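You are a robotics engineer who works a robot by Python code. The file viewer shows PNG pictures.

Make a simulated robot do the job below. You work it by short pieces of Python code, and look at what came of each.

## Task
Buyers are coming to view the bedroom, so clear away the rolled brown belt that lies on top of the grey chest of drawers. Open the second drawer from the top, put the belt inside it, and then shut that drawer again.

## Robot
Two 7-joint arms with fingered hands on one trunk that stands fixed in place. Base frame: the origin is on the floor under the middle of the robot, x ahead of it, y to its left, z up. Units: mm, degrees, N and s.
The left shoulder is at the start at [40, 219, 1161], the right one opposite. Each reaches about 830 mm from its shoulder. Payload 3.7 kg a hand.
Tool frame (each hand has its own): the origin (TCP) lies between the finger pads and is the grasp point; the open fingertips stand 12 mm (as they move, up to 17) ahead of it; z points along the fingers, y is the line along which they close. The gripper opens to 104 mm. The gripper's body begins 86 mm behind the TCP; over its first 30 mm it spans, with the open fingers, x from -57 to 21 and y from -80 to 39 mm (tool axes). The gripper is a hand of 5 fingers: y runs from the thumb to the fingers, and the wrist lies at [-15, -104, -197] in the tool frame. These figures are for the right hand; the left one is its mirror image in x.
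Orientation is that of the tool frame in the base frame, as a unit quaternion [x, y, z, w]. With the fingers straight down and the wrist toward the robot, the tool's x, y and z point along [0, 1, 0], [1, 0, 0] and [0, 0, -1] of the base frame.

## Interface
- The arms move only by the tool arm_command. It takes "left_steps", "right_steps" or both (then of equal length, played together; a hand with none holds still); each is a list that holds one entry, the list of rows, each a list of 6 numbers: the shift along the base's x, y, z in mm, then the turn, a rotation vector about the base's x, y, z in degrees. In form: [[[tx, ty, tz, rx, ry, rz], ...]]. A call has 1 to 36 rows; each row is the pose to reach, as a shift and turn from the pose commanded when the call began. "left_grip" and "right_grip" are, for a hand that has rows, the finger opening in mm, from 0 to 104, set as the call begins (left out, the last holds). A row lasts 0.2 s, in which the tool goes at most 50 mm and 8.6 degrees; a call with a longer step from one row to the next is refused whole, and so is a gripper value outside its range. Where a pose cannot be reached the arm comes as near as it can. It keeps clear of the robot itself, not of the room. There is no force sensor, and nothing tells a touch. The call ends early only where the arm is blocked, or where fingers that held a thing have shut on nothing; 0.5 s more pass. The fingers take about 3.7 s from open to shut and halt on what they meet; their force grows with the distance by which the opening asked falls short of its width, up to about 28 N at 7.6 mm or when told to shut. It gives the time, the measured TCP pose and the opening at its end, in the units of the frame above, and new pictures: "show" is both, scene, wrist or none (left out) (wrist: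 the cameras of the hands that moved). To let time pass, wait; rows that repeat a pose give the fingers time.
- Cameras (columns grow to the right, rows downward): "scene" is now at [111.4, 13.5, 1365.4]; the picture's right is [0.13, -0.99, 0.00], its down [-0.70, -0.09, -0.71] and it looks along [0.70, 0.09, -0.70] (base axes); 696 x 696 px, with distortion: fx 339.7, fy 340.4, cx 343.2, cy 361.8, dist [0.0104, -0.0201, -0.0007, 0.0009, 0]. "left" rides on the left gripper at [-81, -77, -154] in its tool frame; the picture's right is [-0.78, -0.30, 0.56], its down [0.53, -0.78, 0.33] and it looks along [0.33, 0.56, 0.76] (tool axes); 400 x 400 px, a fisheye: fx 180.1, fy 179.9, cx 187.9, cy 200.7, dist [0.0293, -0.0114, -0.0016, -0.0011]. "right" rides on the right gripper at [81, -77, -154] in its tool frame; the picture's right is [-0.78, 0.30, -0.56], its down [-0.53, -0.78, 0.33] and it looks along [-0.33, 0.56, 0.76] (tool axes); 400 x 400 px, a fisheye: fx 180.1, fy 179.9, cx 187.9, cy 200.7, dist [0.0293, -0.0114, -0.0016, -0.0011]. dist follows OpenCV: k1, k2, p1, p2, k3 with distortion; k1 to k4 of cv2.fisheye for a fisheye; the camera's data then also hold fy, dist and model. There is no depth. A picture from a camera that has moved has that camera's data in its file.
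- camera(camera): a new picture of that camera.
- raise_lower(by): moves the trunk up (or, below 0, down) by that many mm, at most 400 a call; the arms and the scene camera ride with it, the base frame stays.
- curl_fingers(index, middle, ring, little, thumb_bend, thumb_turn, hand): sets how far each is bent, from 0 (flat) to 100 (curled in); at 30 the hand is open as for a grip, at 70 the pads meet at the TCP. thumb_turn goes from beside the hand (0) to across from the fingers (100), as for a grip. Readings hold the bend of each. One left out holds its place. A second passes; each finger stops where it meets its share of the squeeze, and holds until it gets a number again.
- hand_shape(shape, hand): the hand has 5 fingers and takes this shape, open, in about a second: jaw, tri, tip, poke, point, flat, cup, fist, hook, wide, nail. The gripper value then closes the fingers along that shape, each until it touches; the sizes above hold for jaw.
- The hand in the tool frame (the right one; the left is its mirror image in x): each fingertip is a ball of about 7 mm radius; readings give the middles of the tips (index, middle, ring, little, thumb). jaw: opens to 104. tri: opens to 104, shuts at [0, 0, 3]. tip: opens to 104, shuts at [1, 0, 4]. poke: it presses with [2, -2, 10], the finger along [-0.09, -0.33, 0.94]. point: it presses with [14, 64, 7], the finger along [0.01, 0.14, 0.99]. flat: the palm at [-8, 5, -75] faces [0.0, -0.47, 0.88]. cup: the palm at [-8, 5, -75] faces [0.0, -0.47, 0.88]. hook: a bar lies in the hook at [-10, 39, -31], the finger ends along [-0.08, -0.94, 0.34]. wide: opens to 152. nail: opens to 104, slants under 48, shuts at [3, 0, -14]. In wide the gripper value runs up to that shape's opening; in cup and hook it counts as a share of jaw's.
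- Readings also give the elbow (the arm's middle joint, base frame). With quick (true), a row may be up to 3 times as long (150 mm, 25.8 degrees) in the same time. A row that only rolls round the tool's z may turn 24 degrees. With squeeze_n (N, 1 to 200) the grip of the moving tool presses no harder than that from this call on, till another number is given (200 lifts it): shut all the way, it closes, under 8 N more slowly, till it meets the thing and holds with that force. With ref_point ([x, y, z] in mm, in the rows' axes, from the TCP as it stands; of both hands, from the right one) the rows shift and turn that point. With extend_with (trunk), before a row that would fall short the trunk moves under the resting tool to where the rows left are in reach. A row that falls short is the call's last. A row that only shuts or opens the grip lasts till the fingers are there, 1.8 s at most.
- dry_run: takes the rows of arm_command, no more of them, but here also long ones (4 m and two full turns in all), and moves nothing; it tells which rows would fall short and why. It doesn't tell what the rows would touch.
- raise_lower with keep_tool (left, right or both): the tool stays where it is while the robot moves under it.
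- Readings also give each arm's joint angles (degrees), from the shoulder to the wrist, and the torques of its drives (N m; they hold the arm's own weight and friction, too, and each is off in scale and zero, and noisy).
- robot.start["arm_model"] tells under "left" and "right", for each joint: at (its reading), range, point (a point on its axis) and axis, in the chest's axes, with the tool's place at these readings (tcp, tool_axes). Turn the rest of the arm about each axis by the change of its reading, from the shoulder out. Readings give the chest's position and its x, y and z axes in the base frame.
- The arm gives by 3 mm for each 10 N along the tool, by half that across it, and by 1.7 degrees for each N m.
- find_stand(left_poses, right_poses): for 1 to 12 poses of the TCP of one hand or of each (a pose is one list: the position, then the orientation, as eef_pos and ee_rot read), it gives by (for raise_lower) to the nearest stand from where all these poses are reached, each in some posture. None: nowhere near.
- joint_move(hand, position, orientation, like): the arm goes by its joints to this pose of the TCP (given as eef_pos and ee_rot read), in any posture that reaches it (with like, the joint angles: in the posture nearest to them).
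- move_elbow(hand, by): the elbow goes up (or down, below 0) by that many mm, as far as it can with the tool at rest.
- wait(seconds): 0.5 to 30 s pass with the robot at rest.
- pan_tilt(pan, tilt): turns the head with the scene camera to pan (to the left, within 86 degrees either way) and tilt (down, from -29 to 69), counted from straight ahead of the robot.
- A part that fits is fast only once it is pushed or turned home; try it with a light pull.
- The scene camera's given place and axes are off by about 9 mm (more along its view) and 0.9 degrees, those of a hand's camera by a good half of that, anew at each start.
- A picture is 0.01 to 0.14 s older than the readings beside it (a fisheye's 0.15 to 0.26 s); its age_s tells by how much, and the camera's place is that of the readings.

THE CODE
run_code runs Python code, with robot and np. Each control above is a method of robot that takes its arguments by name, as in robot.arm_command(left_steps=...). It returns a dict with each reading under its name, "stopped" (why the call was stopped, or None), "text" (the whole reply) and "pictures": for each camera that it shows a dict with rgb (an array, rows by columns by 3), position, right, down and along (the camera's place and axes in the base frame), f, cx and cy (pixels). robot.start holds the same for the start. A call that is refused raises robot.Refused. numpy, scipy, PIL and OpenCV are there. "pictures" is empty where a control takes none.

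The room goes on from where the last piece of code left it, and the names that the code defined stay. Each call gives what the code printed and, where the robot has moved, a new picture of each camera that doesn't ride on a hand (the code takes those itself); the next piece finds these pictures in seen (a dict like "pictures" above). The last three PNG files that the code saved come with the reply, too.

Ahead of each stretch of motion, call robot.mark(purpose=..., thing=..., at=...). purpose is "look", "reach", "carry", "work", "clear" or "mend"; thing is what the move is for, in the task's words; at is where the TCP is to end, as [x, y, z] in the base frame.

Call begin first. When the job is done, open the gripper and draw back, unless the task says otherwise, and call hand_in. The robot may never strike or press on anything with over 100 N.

Request:
begin()

```text
The code runs in /workdir/runs/start0.
time: 0.0
left_eef_pos: [414.3, 371.9, 1198.2]
left_ee_rot: [0.707, 0.707, 0.0, 0.0]
left_opening: 103.4
left_shape: jaw
left_bend: [30.0, 30.0, 30.0, 30.0, 30.0, 97.0]
left_fingertips: [[-5.6, 57.5, 2.7], [10.9, 59.7, 4.0], [27.8, 59.7, 0.1], [42.7, 56.6, -19.4], [0.0, -59.4, 1.8]]
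left_joint angles: [-1.2, 113.9, 30.3, 107.5, 105.1, -74.9, 29.1]
left_joint torques: [6.43, 10.16, 5.2, -1.78, -0.45, 0.65, 0.21]
left_elbow: [60.2, 504.0, 1300.0]
right_eef_pos: [421.2, -57.4, 1255.3]
right_ee_rot: [0.707, 0.707, 0.0, 0.0]
right_opening: 103.2
right_shape: jaw
right_bend: [30.0, 30.0, 30.0, 30.0, 30.0, 97.0]
right_fingertips: [[6.1, 58.8, 3.7], [-11.0, 59.7, 4.7], [-28.3, 59.5, -0.7], [-43.0, 57.3, -19.8], [-0.2, -58.7, 2.8]]
right_joint angles: [135.4, 27.1, -88.3, 98.7, -81.8, 94.2, -107.9]
right_joint torques: [11.07, 0.77, 4.66, -4.41, -0.81, -0.26, 0.15]
right_elbow: [243.3, -346.5, 1370.3]
trunk travel left (down, up): [-398.0, 74.0]
chest position: [1.7, 2.5, 1160.9]
chest axes: [[1.0, 0.0, -0.0012], [0.0, 1.0, -0.0013], [0.0012, 0.0013, 1.0]]
head pan, tilt: [7.4, 44.7]
at 0 s; pictures: scene
```

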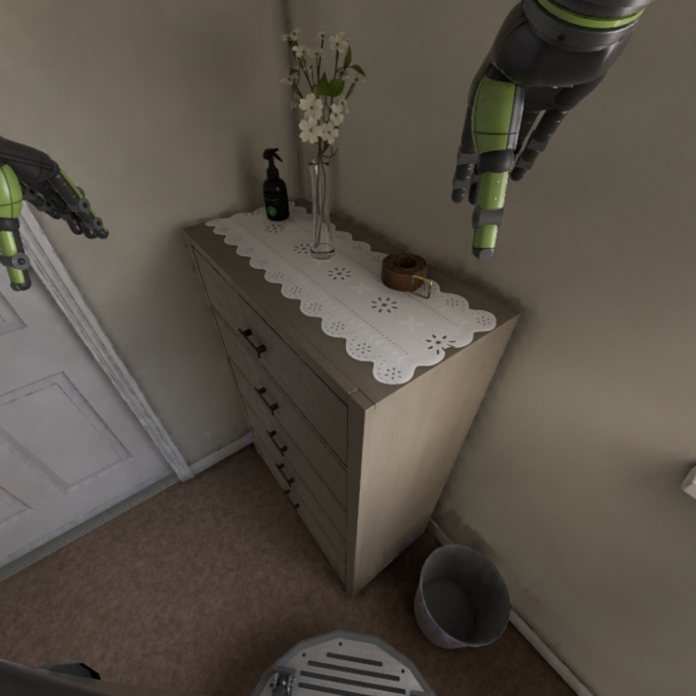

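```python
import json, cv2
from PIL import Image
s=robot.start
print({k:(v if k not in('pictures','text') else None) for k,v in s.items()})
for k,p in s['pictures'].items(): print(k,{a:(b if a!='rgb' else b.shape) for a,b in p.items()})
P0={}
for c in ['scene','left','right']:
    r=robot.camera(camera=c)
    P0[c]=r['pictures'][c]
    print(c,{a:(b if a!='rgb' else b.shape) for a,b in P0[c].items()})
    im=Image.fromarray(P0[c]['rgb']); im=im.resize((im.width*2,im.height*2),Image.BICUBIC); im.save(f'p0_{c}.png')
```

```text
{'stopped': None, 'text': None, 'time': 0.0, 'left_eef_pos': [414.3, 371.9, 1198.2], 'left_ee_rot': [0.707, 0.707, 0.0, 0.0], 'left_opening': 103.4, 'left_shape': 'jaw', 'left_bend': [30.0, 30.0, 30.0, 30.0, 30.0, 97.0], 'left_fingertips': [[-5.6, 57.5, 2.7], [10.9, 59.7, 4.0], [27.8, 59.7, 0.1], [42.7, 56.6, -19.4], [0.0, -59.4, 1.8]], 'left_joint angles': [-1.2, 113.9, 30.3, 107.5, 105.1, -74.9, 29.1], 'left_joint torques': [6.43, 10.16, 5.2, -1.78, -0.45, 0.65, 0.21], 'left_elbow': [60.2, 504.0, 1300.0], 'right_eef_pos': [421.2, -57.4, 1255.3], 'right_ee_rot': [0.707, 0.707, 0.0, 0.0], 'right_opening': 103.2, 'right_shape': 'jaw', 'right_bend': [30.0, 30.0, 30.0, 30.0, 30.0, 97.0], 'right_fingertips': [[6.1, 58.8, 3.7], [-11.0, 59.7, 4.7], [-28.3, 59.5, -0.7], [-43.0, 57.3, -19.8], [-0.2, -58.7, 2.8]], 'right_joint angles': [135.4, 27.1, -88.3, 98.7, -81.8, 94.2, -107.9], 'right_joint torques': [11.07, 0.77, 4.66, -4.41, -0.81, -0.26, 0.15], 'right_elbow': [243.3, -346.5, 1370.3], 'trunk travel left (down, up)': [-398.0, 74.0], 'chest position': [1.7, 2.5, 1160.9], 'chest axes': [[1.0, 0.0, -0.0012], [0.0, 1.0, -0.0013], [0.0012, 0.0013, 1.0]], 'head pan, tilt': [7.4, 44.7], 'pictures': None, 'arm_model': {'left': {'at': [-1.25, 113.91, 30.32, 107.48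, 105.08, -74.94, 29.14], 'range': [[-66.0, 170.0], [-23.0, 147.0], [-147.0, 147.0], [2.0, 144.0], [-164.0, 164.0], [-115.0, 115.0], [-172.0, 172.0]], 'point': [[38.7, 149.1, 0.8], [38.7, 217.6, 0.9], [39.5, 304.5, 39.6], [58.8, 503.3, 138.7], [141.9, 475.4, 177.3], [307.1, 381.8, 237.2], [340.3, 381.9, 193.3]], 'axis': [[0.0, -1.0, -0.0013], [0.9998, 0.0, -0.0206], [-0.0084, -0.9137, -0.4064], [0.4885, 0.3509, -0.7989], [-0.8297, 0.4701, -0.3008], [-0.3878, -0.8733, -0.2949], [-0.6031, -0.0015, 0.7976]], 'slides': [False, False, False, False, False, False, False], 'tcp': [411.9, 367.2, 40.1], 'tool_axes': [[-0.0006, 1.0, 0.0015], [1.0, 0.0006, 0.0016], [0.0016, 0.0015, -1.0]]}, 'right': {'at': [135.36, 27.06, -88.3, 98.69, -81.85, 94.21, -107.88], 'range': [[-66.0, 170.0], [-23.0, 147.0], [-147.0, 147.0], [2.0, 144.0], [-164.0, 164.0], [-115.0, 115.0], [-172.0, 172.0]], 'point': [[38.7, -152.2, 0.4], [38.7, -220.7, 0.3], [98.1, -264.1, 60.6], [242.9, -347.5, 208.3], [274.9, -265.0, 244.9], [314.7, -76.2, 294.0], [348.0, -76.0, 250.1]], 'axis': [[0.0, -1.0, -0.0013], [0.7124, 0.0009, -0.7018], [0.6249, -0.4558, 0.6338], [-0.7215, -0.0273, 0.6918], [0.2002, 0.9483, 0.2463], [-0.7584, 0.3091, -0.5738], [0.6039, 0.0021, -0.797]], 'slides': [False, False, False, False, False, False, False], 'tcp': [419.7, -60.6, 97.0], 'tool_axes': [[0.0005, 1.0, 0.003], [1.0, -0.0005, 0.0026], [0.0026, 0.003, -1.0]]}}}
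scene {'position': array([ 111.4,   13.5, 1365.4]), 'right': array([ 0.1288, -0.9917,  0.0012]), 'down': array([-0.6985, -0.0916, -0.7097]), 'along': array([ 0.7039,  0.0906, -0.7045]), 'f': 339.7, 'cx': 343.2, 'cy': 361.8, 'fy': 340.4, 'dist': array([ 0.0104, -0.0201, -0.0007,  0.0009,  0.    ]), 'model': 'radial', 'age_s': 0.015, 'rgb': (696, 696, 3)}
right {'position': array([ 346.2,   23.6, 1410.3]), 'right': array([ 0.2957, -0.7766,  0.5563]), 'down': array([-0.7774, -0.5341, -0.3325]), 'along': array([ 0.5553, -0.3341, -0.7616]), 'f': 180.1, 'cx': 187.9, 'cy': 200.7, 'fy': 179.9, 'dist': array([ 0.0293, -0.0114, -0.0016, -0.0011]), 'model': 'fisheye', 'age_s': 0.232, 'rgb': (400, 400, 3)}
left {'position': array([ 337.8,  290.7, 1352.5]), 'right': array([-0.2967, -0.7769, -0.5553]), 'down': array([-0.7775,  0.5342, -0.332 ]), 'along': array([ 0.5546,  0.3333, -0.7625]), 'f': 180.1, 'cx': 187.9, 'cy': 200.7, 'fy': 179.9, 'dist': array([ 0.0293, -0.0114, -0.0016, -0.0011]), 'model': 'fisheye', 'age_s': 0.21, 'rgb': (400, 400, 3)}
scene {'position': array([ 111.4,   13.5, 1365.4]), 'right': array([ 0.1288, -0.9917,  0.0012]), 'down': array([-0.6985, -0.0916, -0.7097]), 'along': array([ 0.7039,  0.0906, -0.7045]), 'f': 339.7, 'cx': 343.2, 'cy': 361.8, 'fy': 340.4, 'dist': array([ 0.0104, -0.0201, -0.0007,  0.0009,  0.    ]), 'model': 'radial', 'age_s': 0.015, 'rgb': (696, 696, 3)}
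left {'position': array([ 337.8,  290.7, 1352.5]), 'right': array([-0.2967, -0.7769, -0.5553]), 'down': array([-0.7775,  0.5342, -0.332 ]), 'along': array([ 0.5546,  0.3333, -0.7625]), 'f': 180.1, 'cx': 187.9, 'cy': 200.7, 'fy': 179.9, 'dist': array([ 0.0293, -0.0114, -0.0016, -0.0011]), 'model': 'fisheye', 'age_s': 0.21, 'rgb': (400, 400, 3)}
right {'position': array([ 346.2,   23.6, 1410.3]), 'right': array([ 0.2957, -0.7766,  0.5563]), 'down': array([-0.7774, -0.5341, -0.3325]), 'along': array([ 0.5553, -0.3341, -0.7616]), 'f': 180.1, 'cx': 187.9, 'cy': 200.7, 'fy': 179.9, 'dist': array([ 0.0293, -0.0114, -0.0016, -0.0011]), 'model': 'fisheye', 'age_s': 0.232, 'rgb': (400, 400, 3)}
at 0 s; pictures: p0_scene.png, p0_left.png, p0_right.png
```

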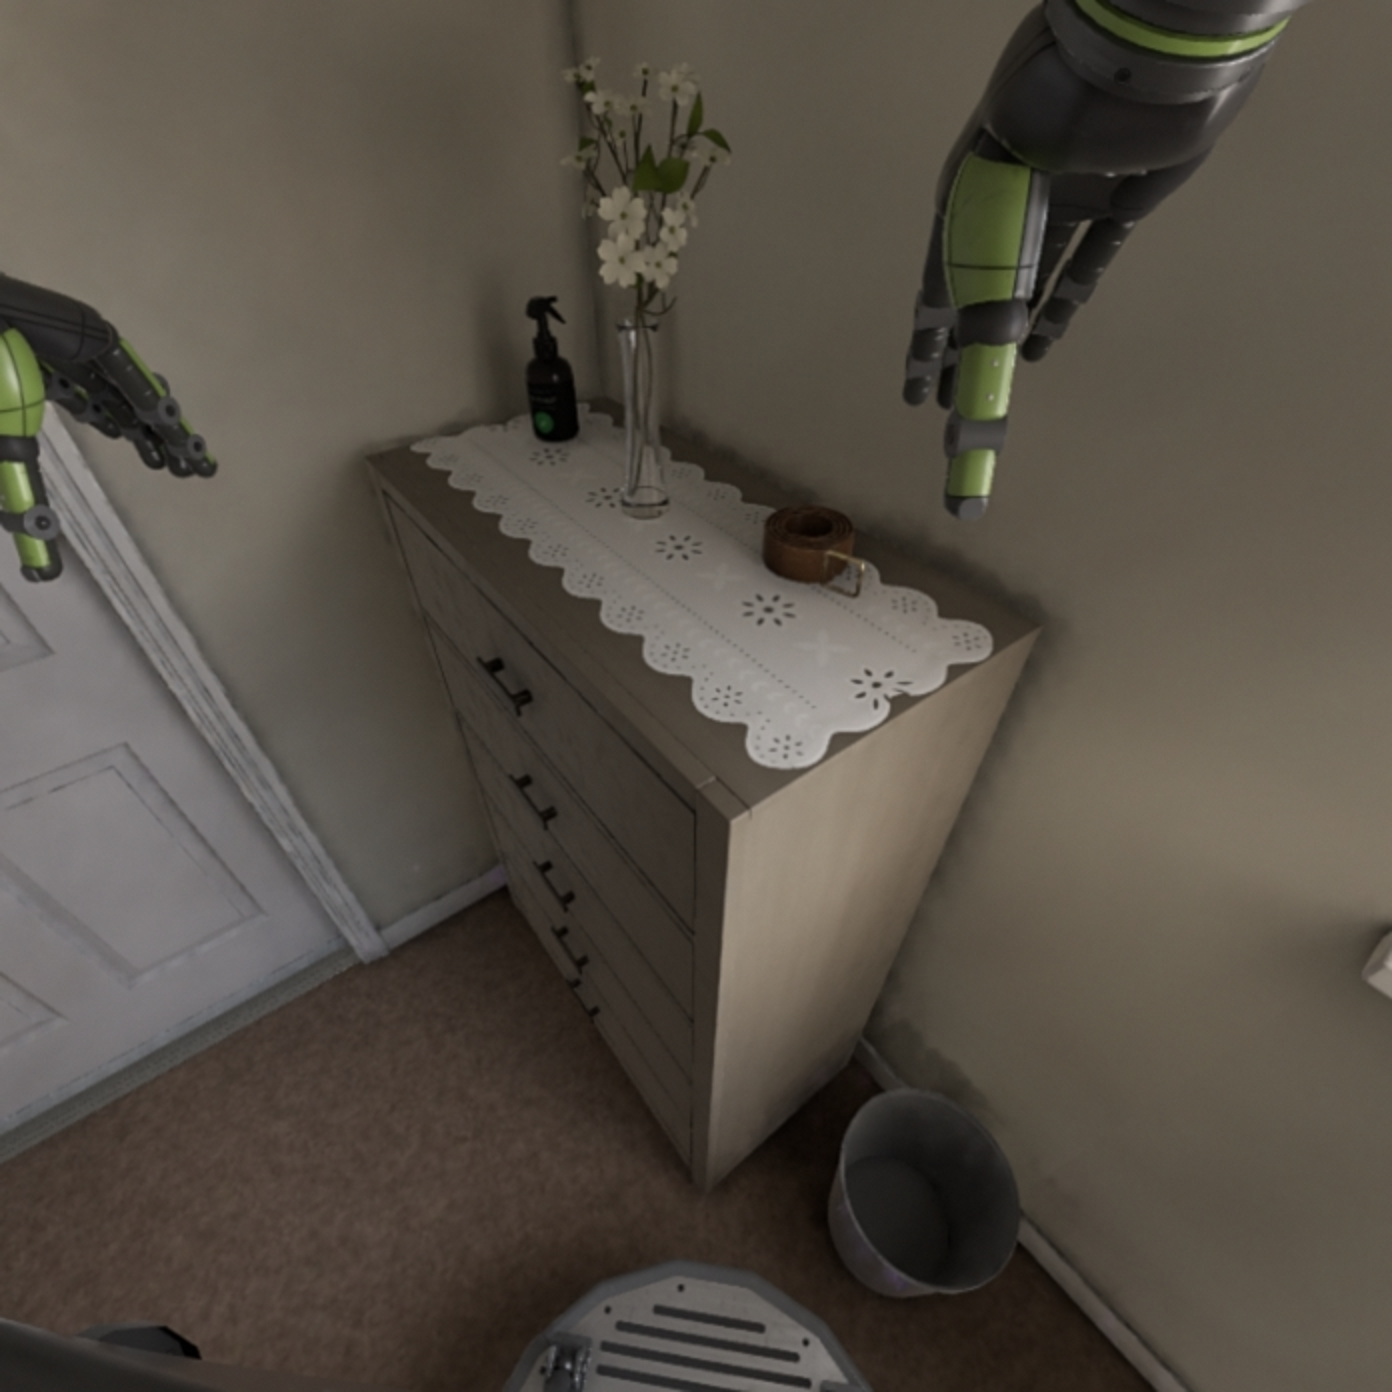

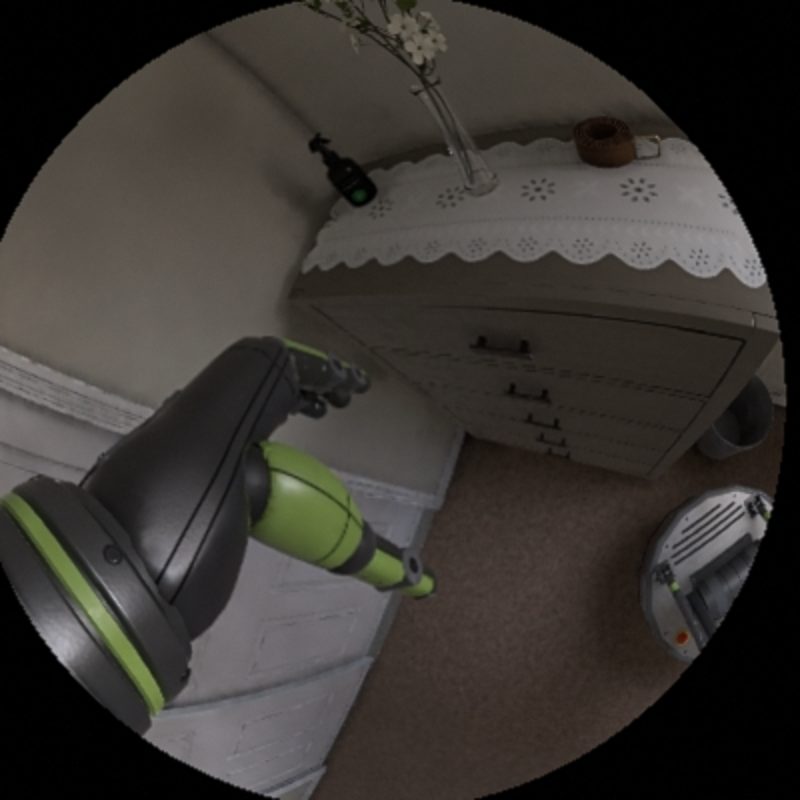

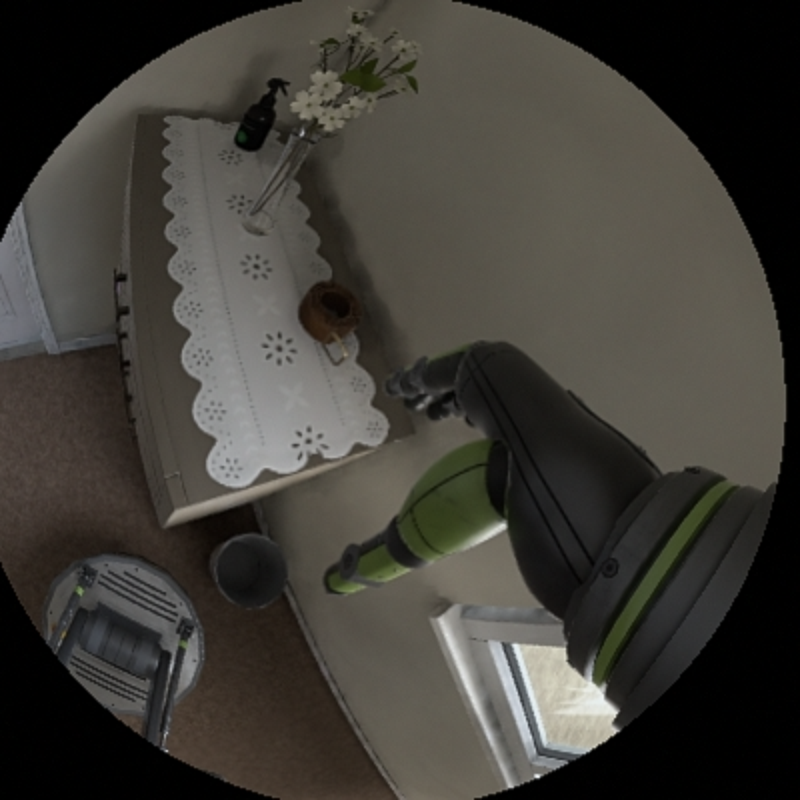

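```python
from scipy.spatial.transform import Rotation as Rot
from PIL import ImageDraw
def Kof(p): return np.array([[p['f'],0,p['cx']],[0,p.get('fy',p['f']),p['cy']],[0,0,1.]])
def Rc(p): return np.array([p['right'],p['down'],p['along']]).T
def ray(p,uv):
    pt=np.array(uv,float).reshape(1,1,2)
    if p['model']=='fisheye':
        x=(uv[0]-p['cx'])/p['f']; y=(uv[1]-p['cy'])/p['fy']; td=np.hypot(x,y); k=p['dist']; t=td
        for i in range(30): t=td/(1+k[0]*t**2+k[1]*t**4+k[2]*t**6+k[3]*t**8)
        d=np.array([np.sin(t)*x/td,np.sin(t)*y/td,np.cos(t)])
    else:
        u=cv2.undistortPoints(pt,Kof(p),np.array(p['dist'])).ravel(); d=np.array([u[0],u[1],1])
    d=Rc(p)@d
    return np.array(p['position'],float),d/np.linalg.norm(d)
def proj(p,X):
    c=Rc(p).T@(np.array(X,float)-p['position'])
    if p['model']=='fisheye':
        r=np.hypot(c[0],c[1]); t=np.arctan2(r,c[2]); k=p['dist']; td=t*(1+k[0]*t**2+k[1]*t**4+k[2]*t**6+k[3]*t**8)
        return np.array([p['cx']+p['f']*td*c[0]/r,p['cy']+p['fy']*td*c[1]/r])
    return cv2.projectPoints(c.reshape(1,3),np.zeros(3),np.zeros(3),Kof(p),np.array(p['dist']))[0].ravel()
def tri(obs):
    A=np.zeros((3,3));b=np.zeros(3);rs=[]
    for p,uv in obs:
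        o,d=ray(p,uv);M=np.eye(3)-np.outer(d,d);A+=M;b+=M@o;rs.append((o,M))
    X=np.linalg.solve(A,b)
    return X.round(1),[round(float(np.linalg.norm(M@(X-o))),1) for o,M in rs]
def onz(p,uv,z):
    o,d=ray(p,uv);return (o+d*(z-o[2])/d[2]).round(1)
def crop(p,box,name,sc=8,gain=1.0,gamma=1.0,grid=10,pts=()):
    a=p['rgb'].astype(float)/255
    a=(np.clip(a*gain,0,1)**gamma*255).astype(np.uint8)
    im=Image.fromarray(a).crop(box); im=im.resize((im.width*sc,im.height*sc),Image.BICUBIC)
    d=ImageDraw.Draw(im)
    for u in range((box[0]//grid+1)*grid,box[2],grid):
        x=(u-box[0]+.5)*sc; d.line([x,0,x,8],fill='yellow'); d.text((x+2,8),str(u),fill='yellow')
    for v in range((box[1]//grid+1)*grid,box[3],grid):
        y=(v-box[1]+.5)*sc; d.line([0,y,8,y],fill='yellow'); d.text((10,y-4),str(v),fill='yellow')
    for X in pts:
        u,v=proj(p,X); x=(u-box[0]+.5)*sc;y=(v-box[1]+.5)*sc; d.ellipse([x-2,y-2,x+2,y+2],fill='red')
    im.save(name)
crop(P0['scene'],(220,310,320,430),'a.png',8,2.2,0.8)
crop(P0['left'],(220,150,310,240),'b.png',10,2.5,0.8)
crop(P0['right'],(40,110,200,280),'c.png',6,1.6,0.8)
```

```text
at 0 s; pictures: a.png, b.png, c.png
```

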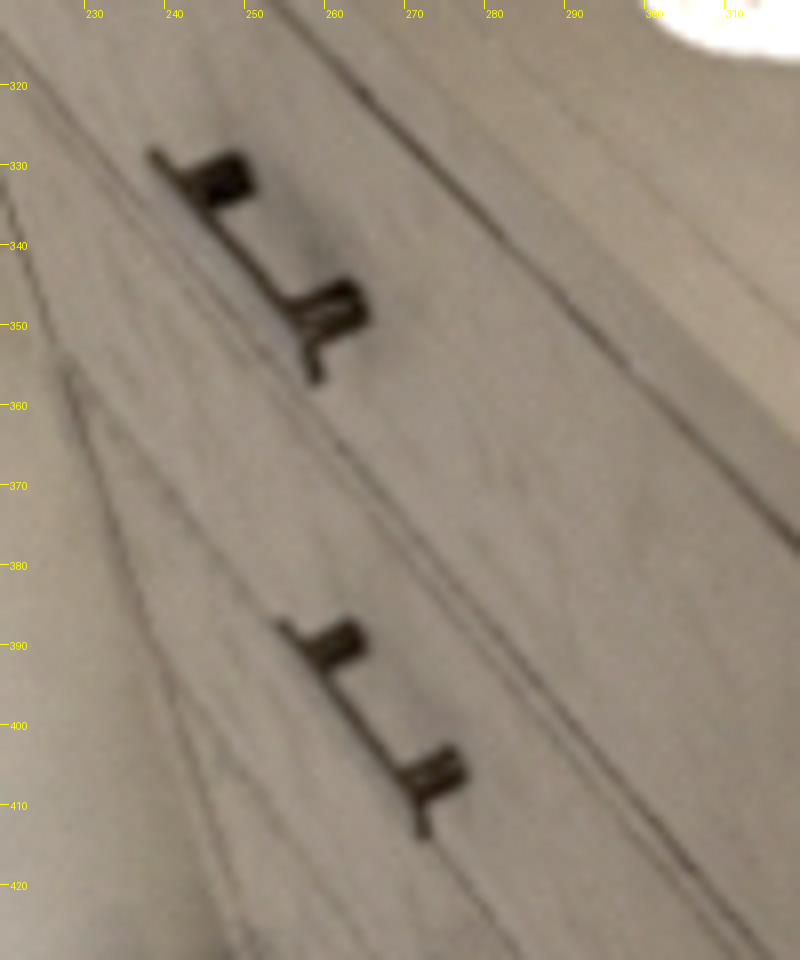

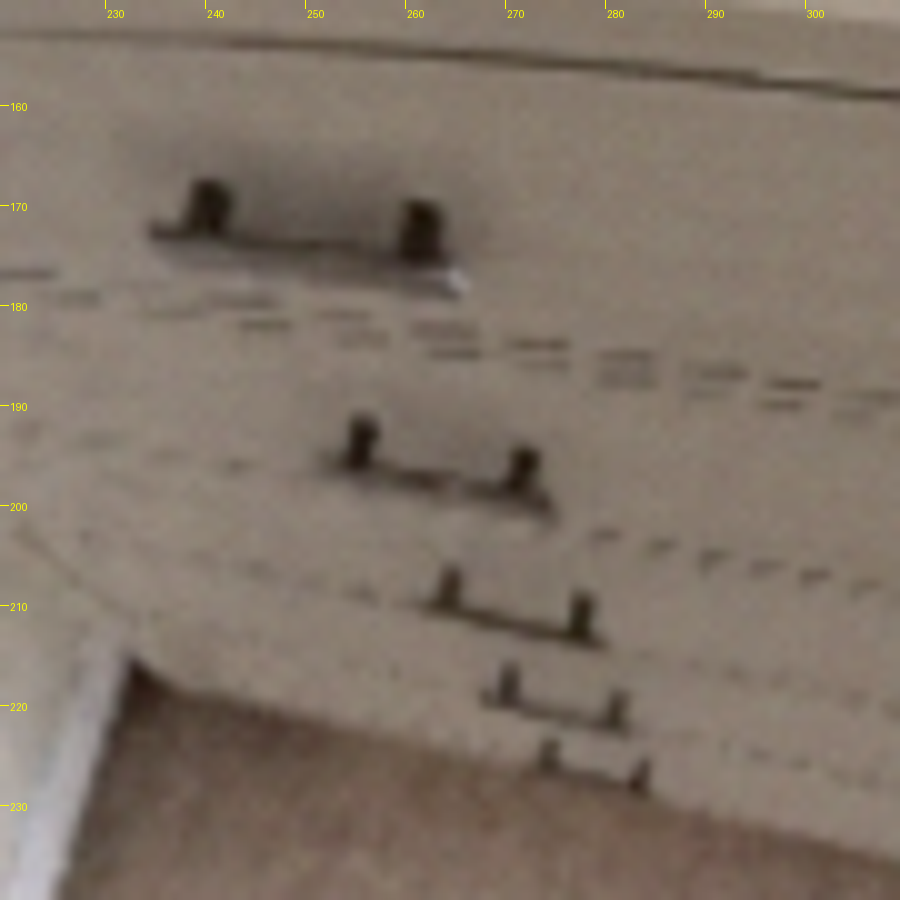

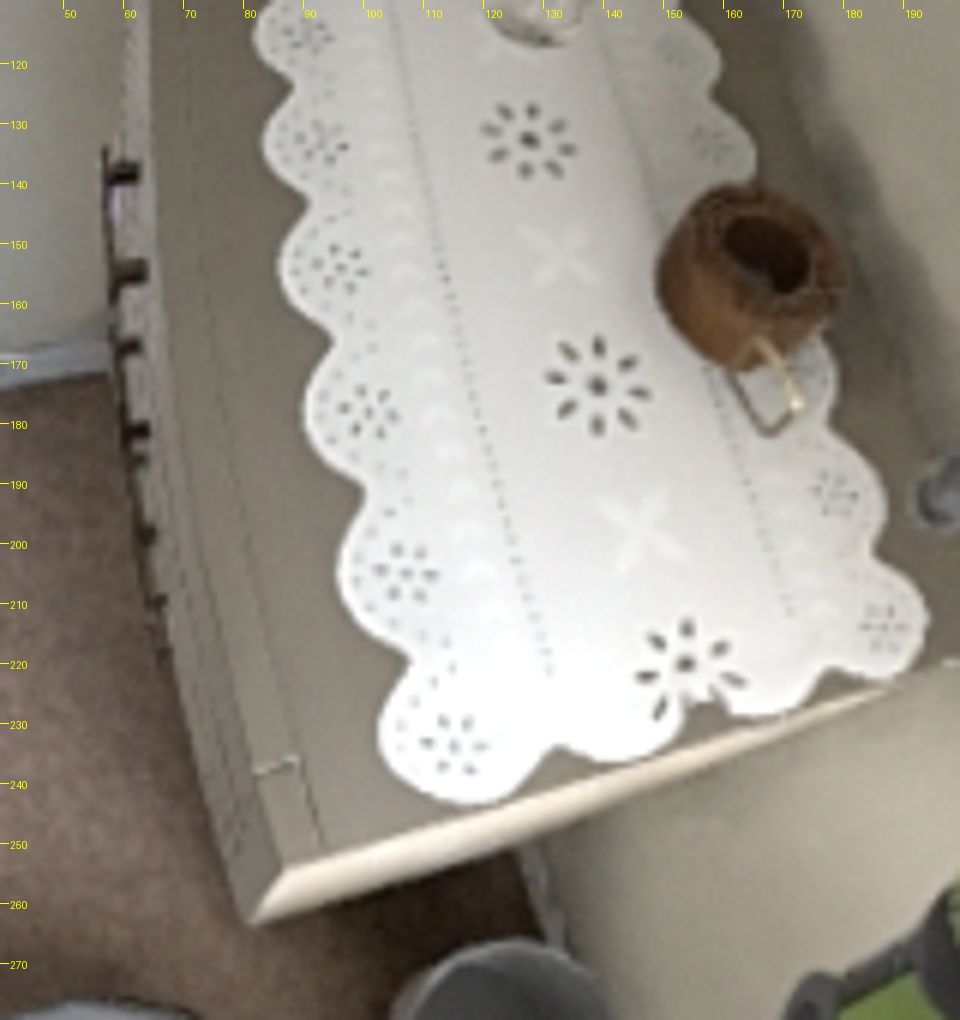

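```python
crop(P0['scene'],(310,235,530,425),'a.png',5,1.4,0.9)
crop(P0['left'],(210,40,400,200),'b.png',6,1.8,0.9)
crop(P0['scene'],(370,240,450,310),'c.png',12,1.8,0.8,grid=5)
```

```text
at 0 s; pictures: a.png, b.png, c.png
```

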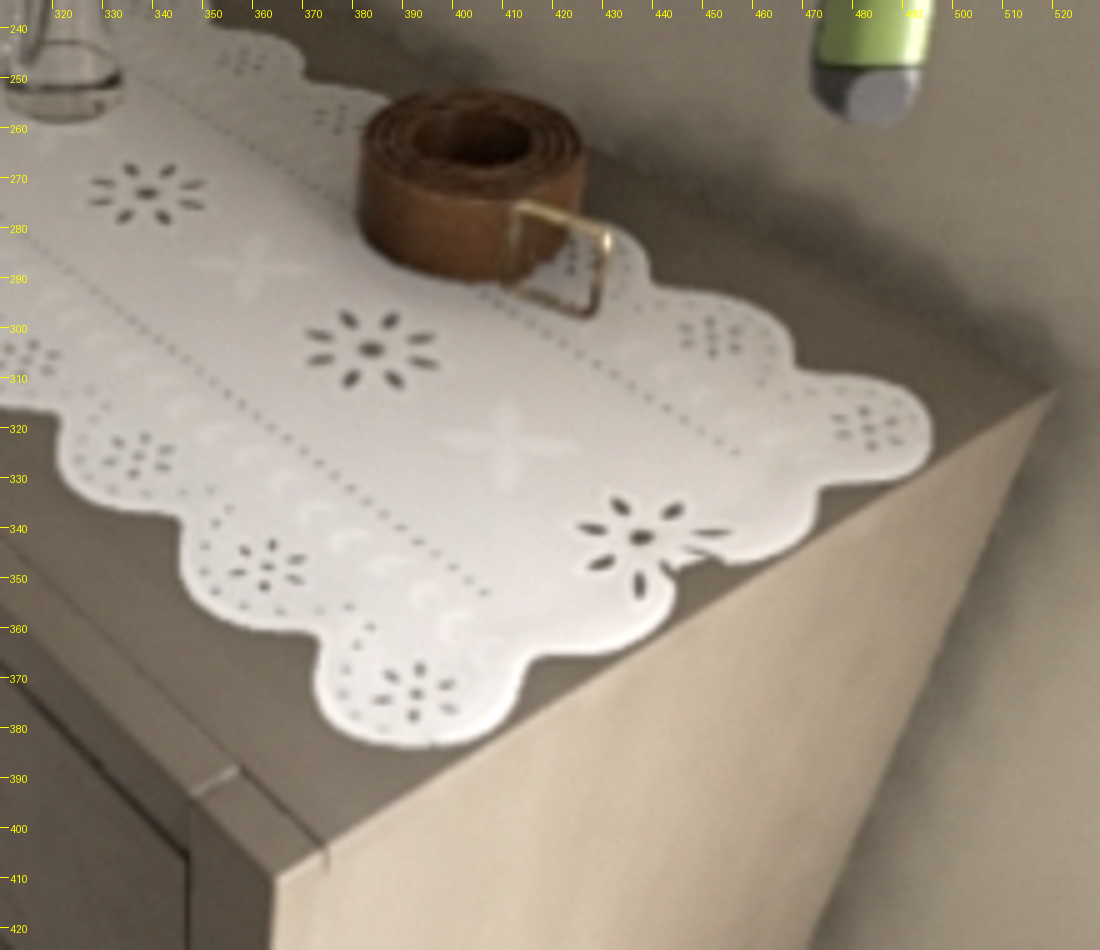

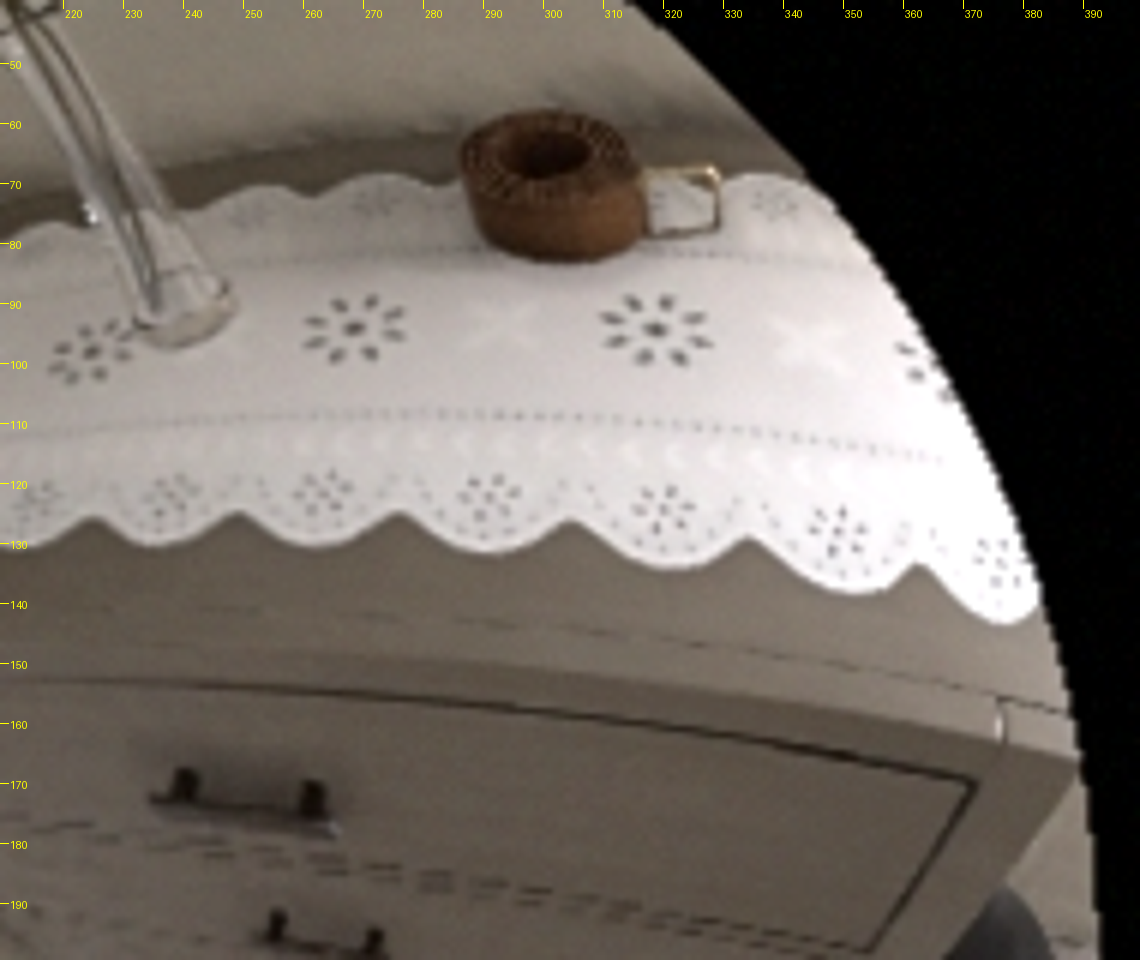

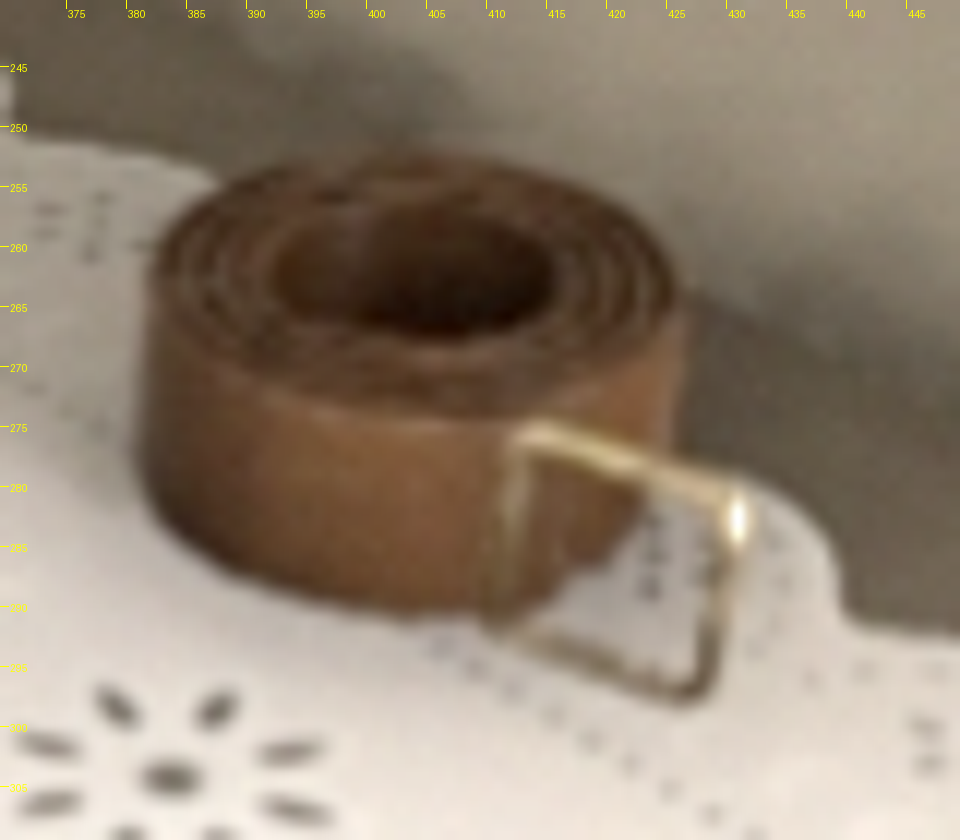

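```python
S,L,R=P0['scene'],P0['left'],P0['right']
def cp(box,sc): return lambda x,y:(box[0]+x/sc-.5,box[1]+y/sc-.5)
s1=cp((310,235),5); l1=cp((210,40),6); r1=cp((40,110),6); s2=cp((220,310),8); l2=cp((220,150),10); f2=cp((0,0),2); s3=cp((370,240),12)
pts={
'fl3':dict(S=s1(147,193),L=l1(355,329),R=r1(529,140)),
'fl4':dict(S=s1(371.5,349),L=l1(656,330),R=r1(598,386)),
'fl5':dict(S=s1(642,538),R=r1(686,663)),
'sc1':dict(S=s1(416,693),L=l1(1000,564),R=r1(454,746)),
'sc2':dict(S=s1(268,567),L=l1(839,532),R=r1(406,573)),
'sc3':dict(S=s1(139,456),L=l1(664,509),R=r1(369,413)),
'corner':dict(S=s1(277,877),L=l1(1079,762),R=r1(285,871)),
'drc':dict(S=s1(188,860),L=l1(976,783)),
'farcorner':dict(S=f2(366,459),L=f2(291,295),R=f2(139,115)),
'backcorner':dict(S=s1(1057,390),R=f2(414,433)),
'beltc':dict(S=s3(412,272),L=l1(546,153),R=r1(767,253)),
'buckle':dict(S=s3(738,505),L=l1(712,173),R=r1(797,405)),
'buckleb':dict(S=s3(700,692),L=l1(714,228),R=r1(770,433)),
'h1a':dict(S=s2(222,180),L=l2(210,207),R=r1(123,173)),
'h1b':dict(S=s2(333,312),L=l2(420,231),R=r1(129,273)),
'h2a':dict(S=s2(338,647),L=l2(361,441),R=r1(128,347)),
'h2b':dict(S=s2(437,776),L=l2(522,470),R=r1(137,430)),
'floorc':dict(S=f2(706,1192),L=f2(648,478),R=r1(250,922)),
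'vase':dict(S=f2(645,503),L=f2(482,183),R=f2(257,222)),
}
cams=dict(S=S,L=L,R=R)
for k,v in pts.items(): print(k,tri([(cams[c],uv) for c,uv in v.items()]))
```

```text
fl3 (array([ 716.1,  101.4, 1014.8]), [4.5, 6.8, 3.4])
fl4 (array([ 617.4,    6.1, 1016.4]), [3.6, 5.0, 1.8])
fl5 (array([ 529.2,  -83.4, 1010.4]), [0.5, 0.5])
sc1 (array([ 447.6,  -14.8, 1018.1]), [2.1, 2.0, 0.2])
sc2 (array([ 496. ,   31.8, 1017.4]), [2.4, 2.9, 0.8])
sc3 (array([ 545.5,   79. , 1016.4]), [2.4, 3.9, 1.8])
corner (array([ 378.5,   18.6, 1015.1]), [1.1, 0.9, 1.4])
drc (array([403.1,  44.7, 988. ]), [1.3, 1.3])
farcorner (array([ 882.7,  517.7, 1012.9]), [8.9, 12.3, 5.9])
backcorner (array([ 635.2, -233.7, 1003.4]), [1.3, 1.3])
beltc (array([ 705.6,  -23.7, 1054.2]), [5.3, 6.3, 2.1])
buckle (array([ 643. ,  -70. , 1052.8]), [3.8, 5.0, 2.4])
buckleb (array([ 647.2,  -72. , 1018.8]), [4.2, 5.0, 1.3])
h1a (array([641.7, 292.2, 899.8]), [3.8, 6.8, 6.1])
h1b (array([595.6, 246.3, 899.3]), [2.9, 6.3, 5.5])
h2a (array([644.4, 293.8, 704.1]), [2.7, 7.7, 7.0])
h2b (array([597.9, 248.2, 705. ]), [2.7, 6.9, 6.2])
floorc (array([ 399.7,   13. , -134.7]), [2.8, 17.5, 15.6])
vase (array([ 789. ,  149.7, 1022.7]), [5.4, 7.7, 4.5])
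at 0 s; pictures: none, as the robot has not moved
```

```python
crop(S,(0,160,120,310),'a.png',7,1.8,0.8,pts=[np.array(s['left_eef_pos'])+Rot.from_quat(s['left_ee_rot']).apply(t) for t in s['left_fingertips']])
crop(S,(430,130,560,280),'b.png',7,1.8,0.8,pts=[np.array(s['right_eef_pos'])+Rot.from_quat(s['right_ee_rot']).apply(t) for t in s['right_fingertips']])
crop(S,(230,410,450,610),'c.png',5,2.5,0.8)
```

```text
at 0 s; pictures: a.png, b.png, c.png
```

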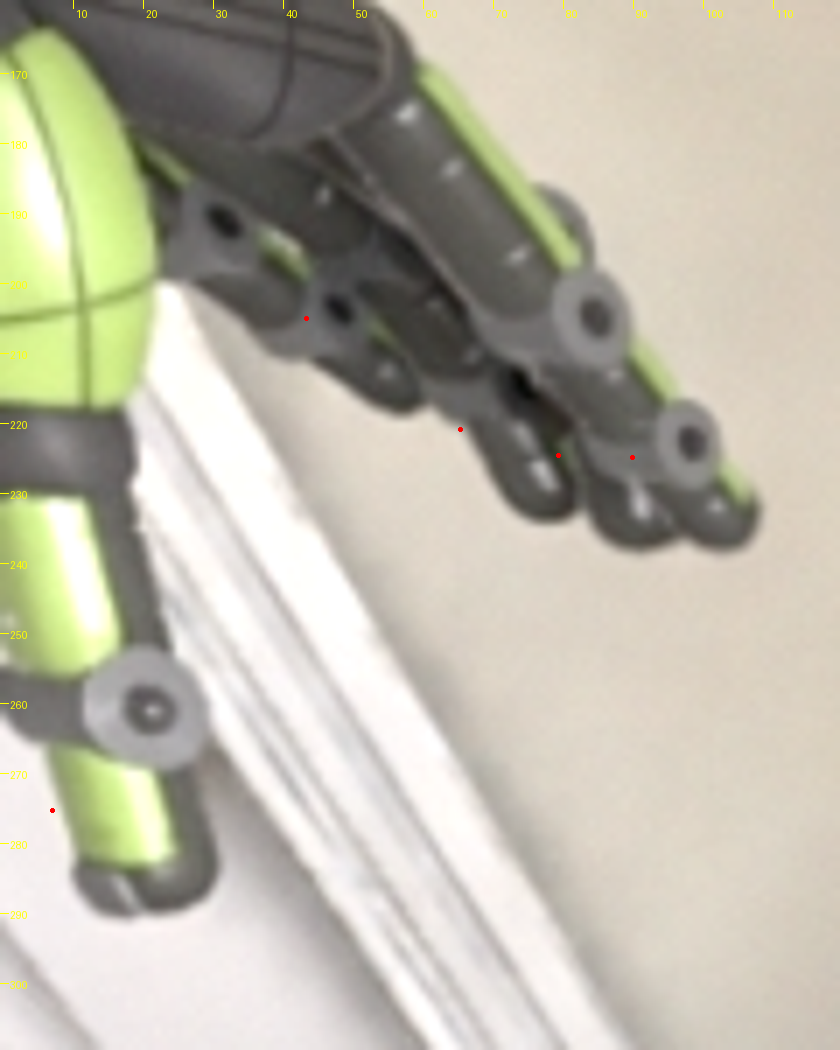

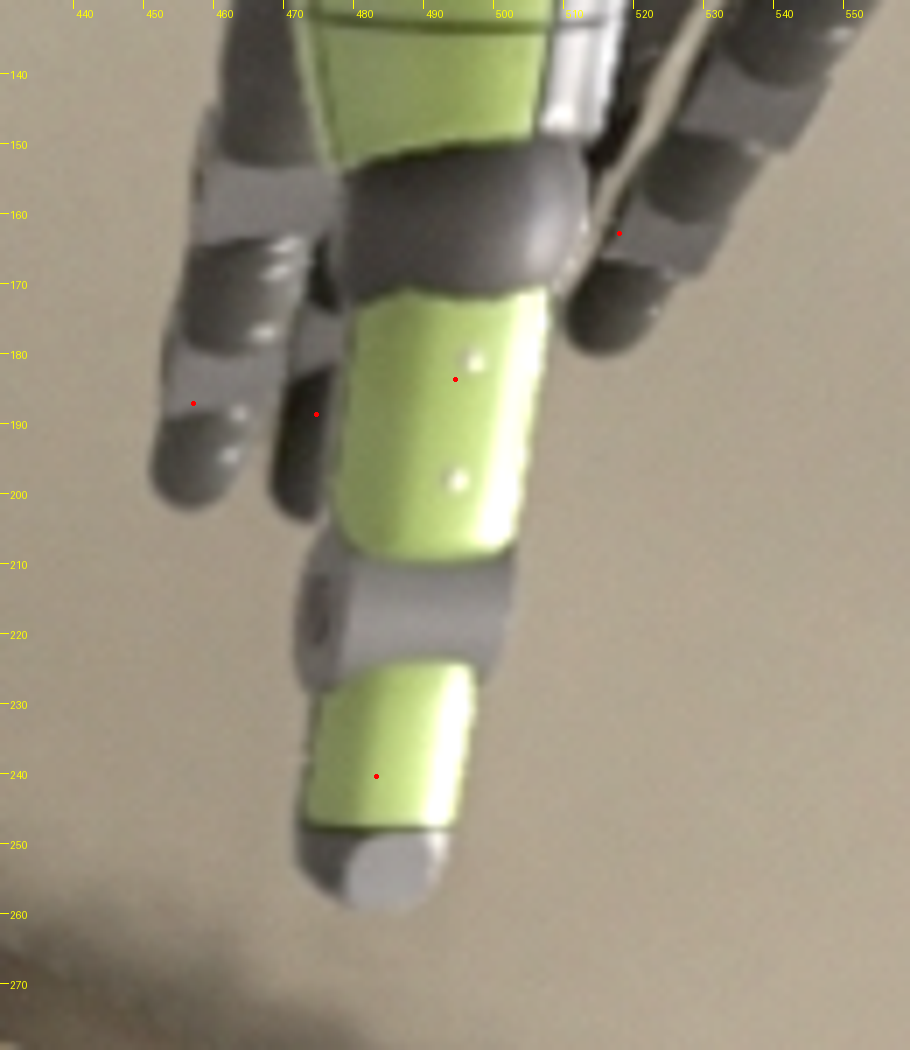

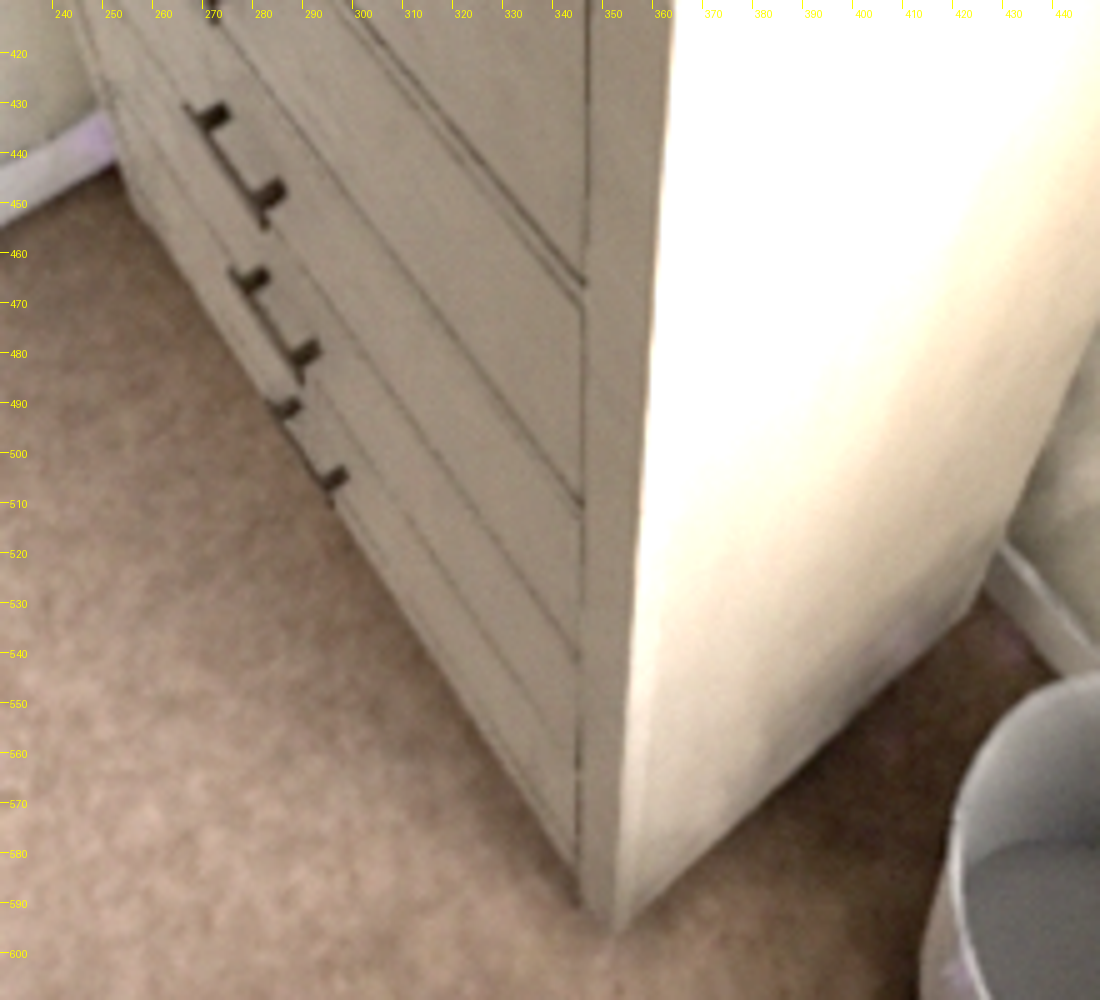

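```python
def tips(r,h): return [np.array(r[h+'_eef_pos'])+Rot.from_quat(r[h+'_ee_rot']).apply(t) for t in r[h+'_fingertips']]
crop(L,(130,160,250,310),'a.png',7,2.4,0.8,pts=tips(s,'left'))
crop(R,(150,160,270,310),'b.png',7,2.2,0.8,pts=tips(s,'right'))
crop(L,(130,130,400,260),'c.png',5,2.5,0.8)
```

```text
at 0 s; pictures: a.png, b.png, c.png
```

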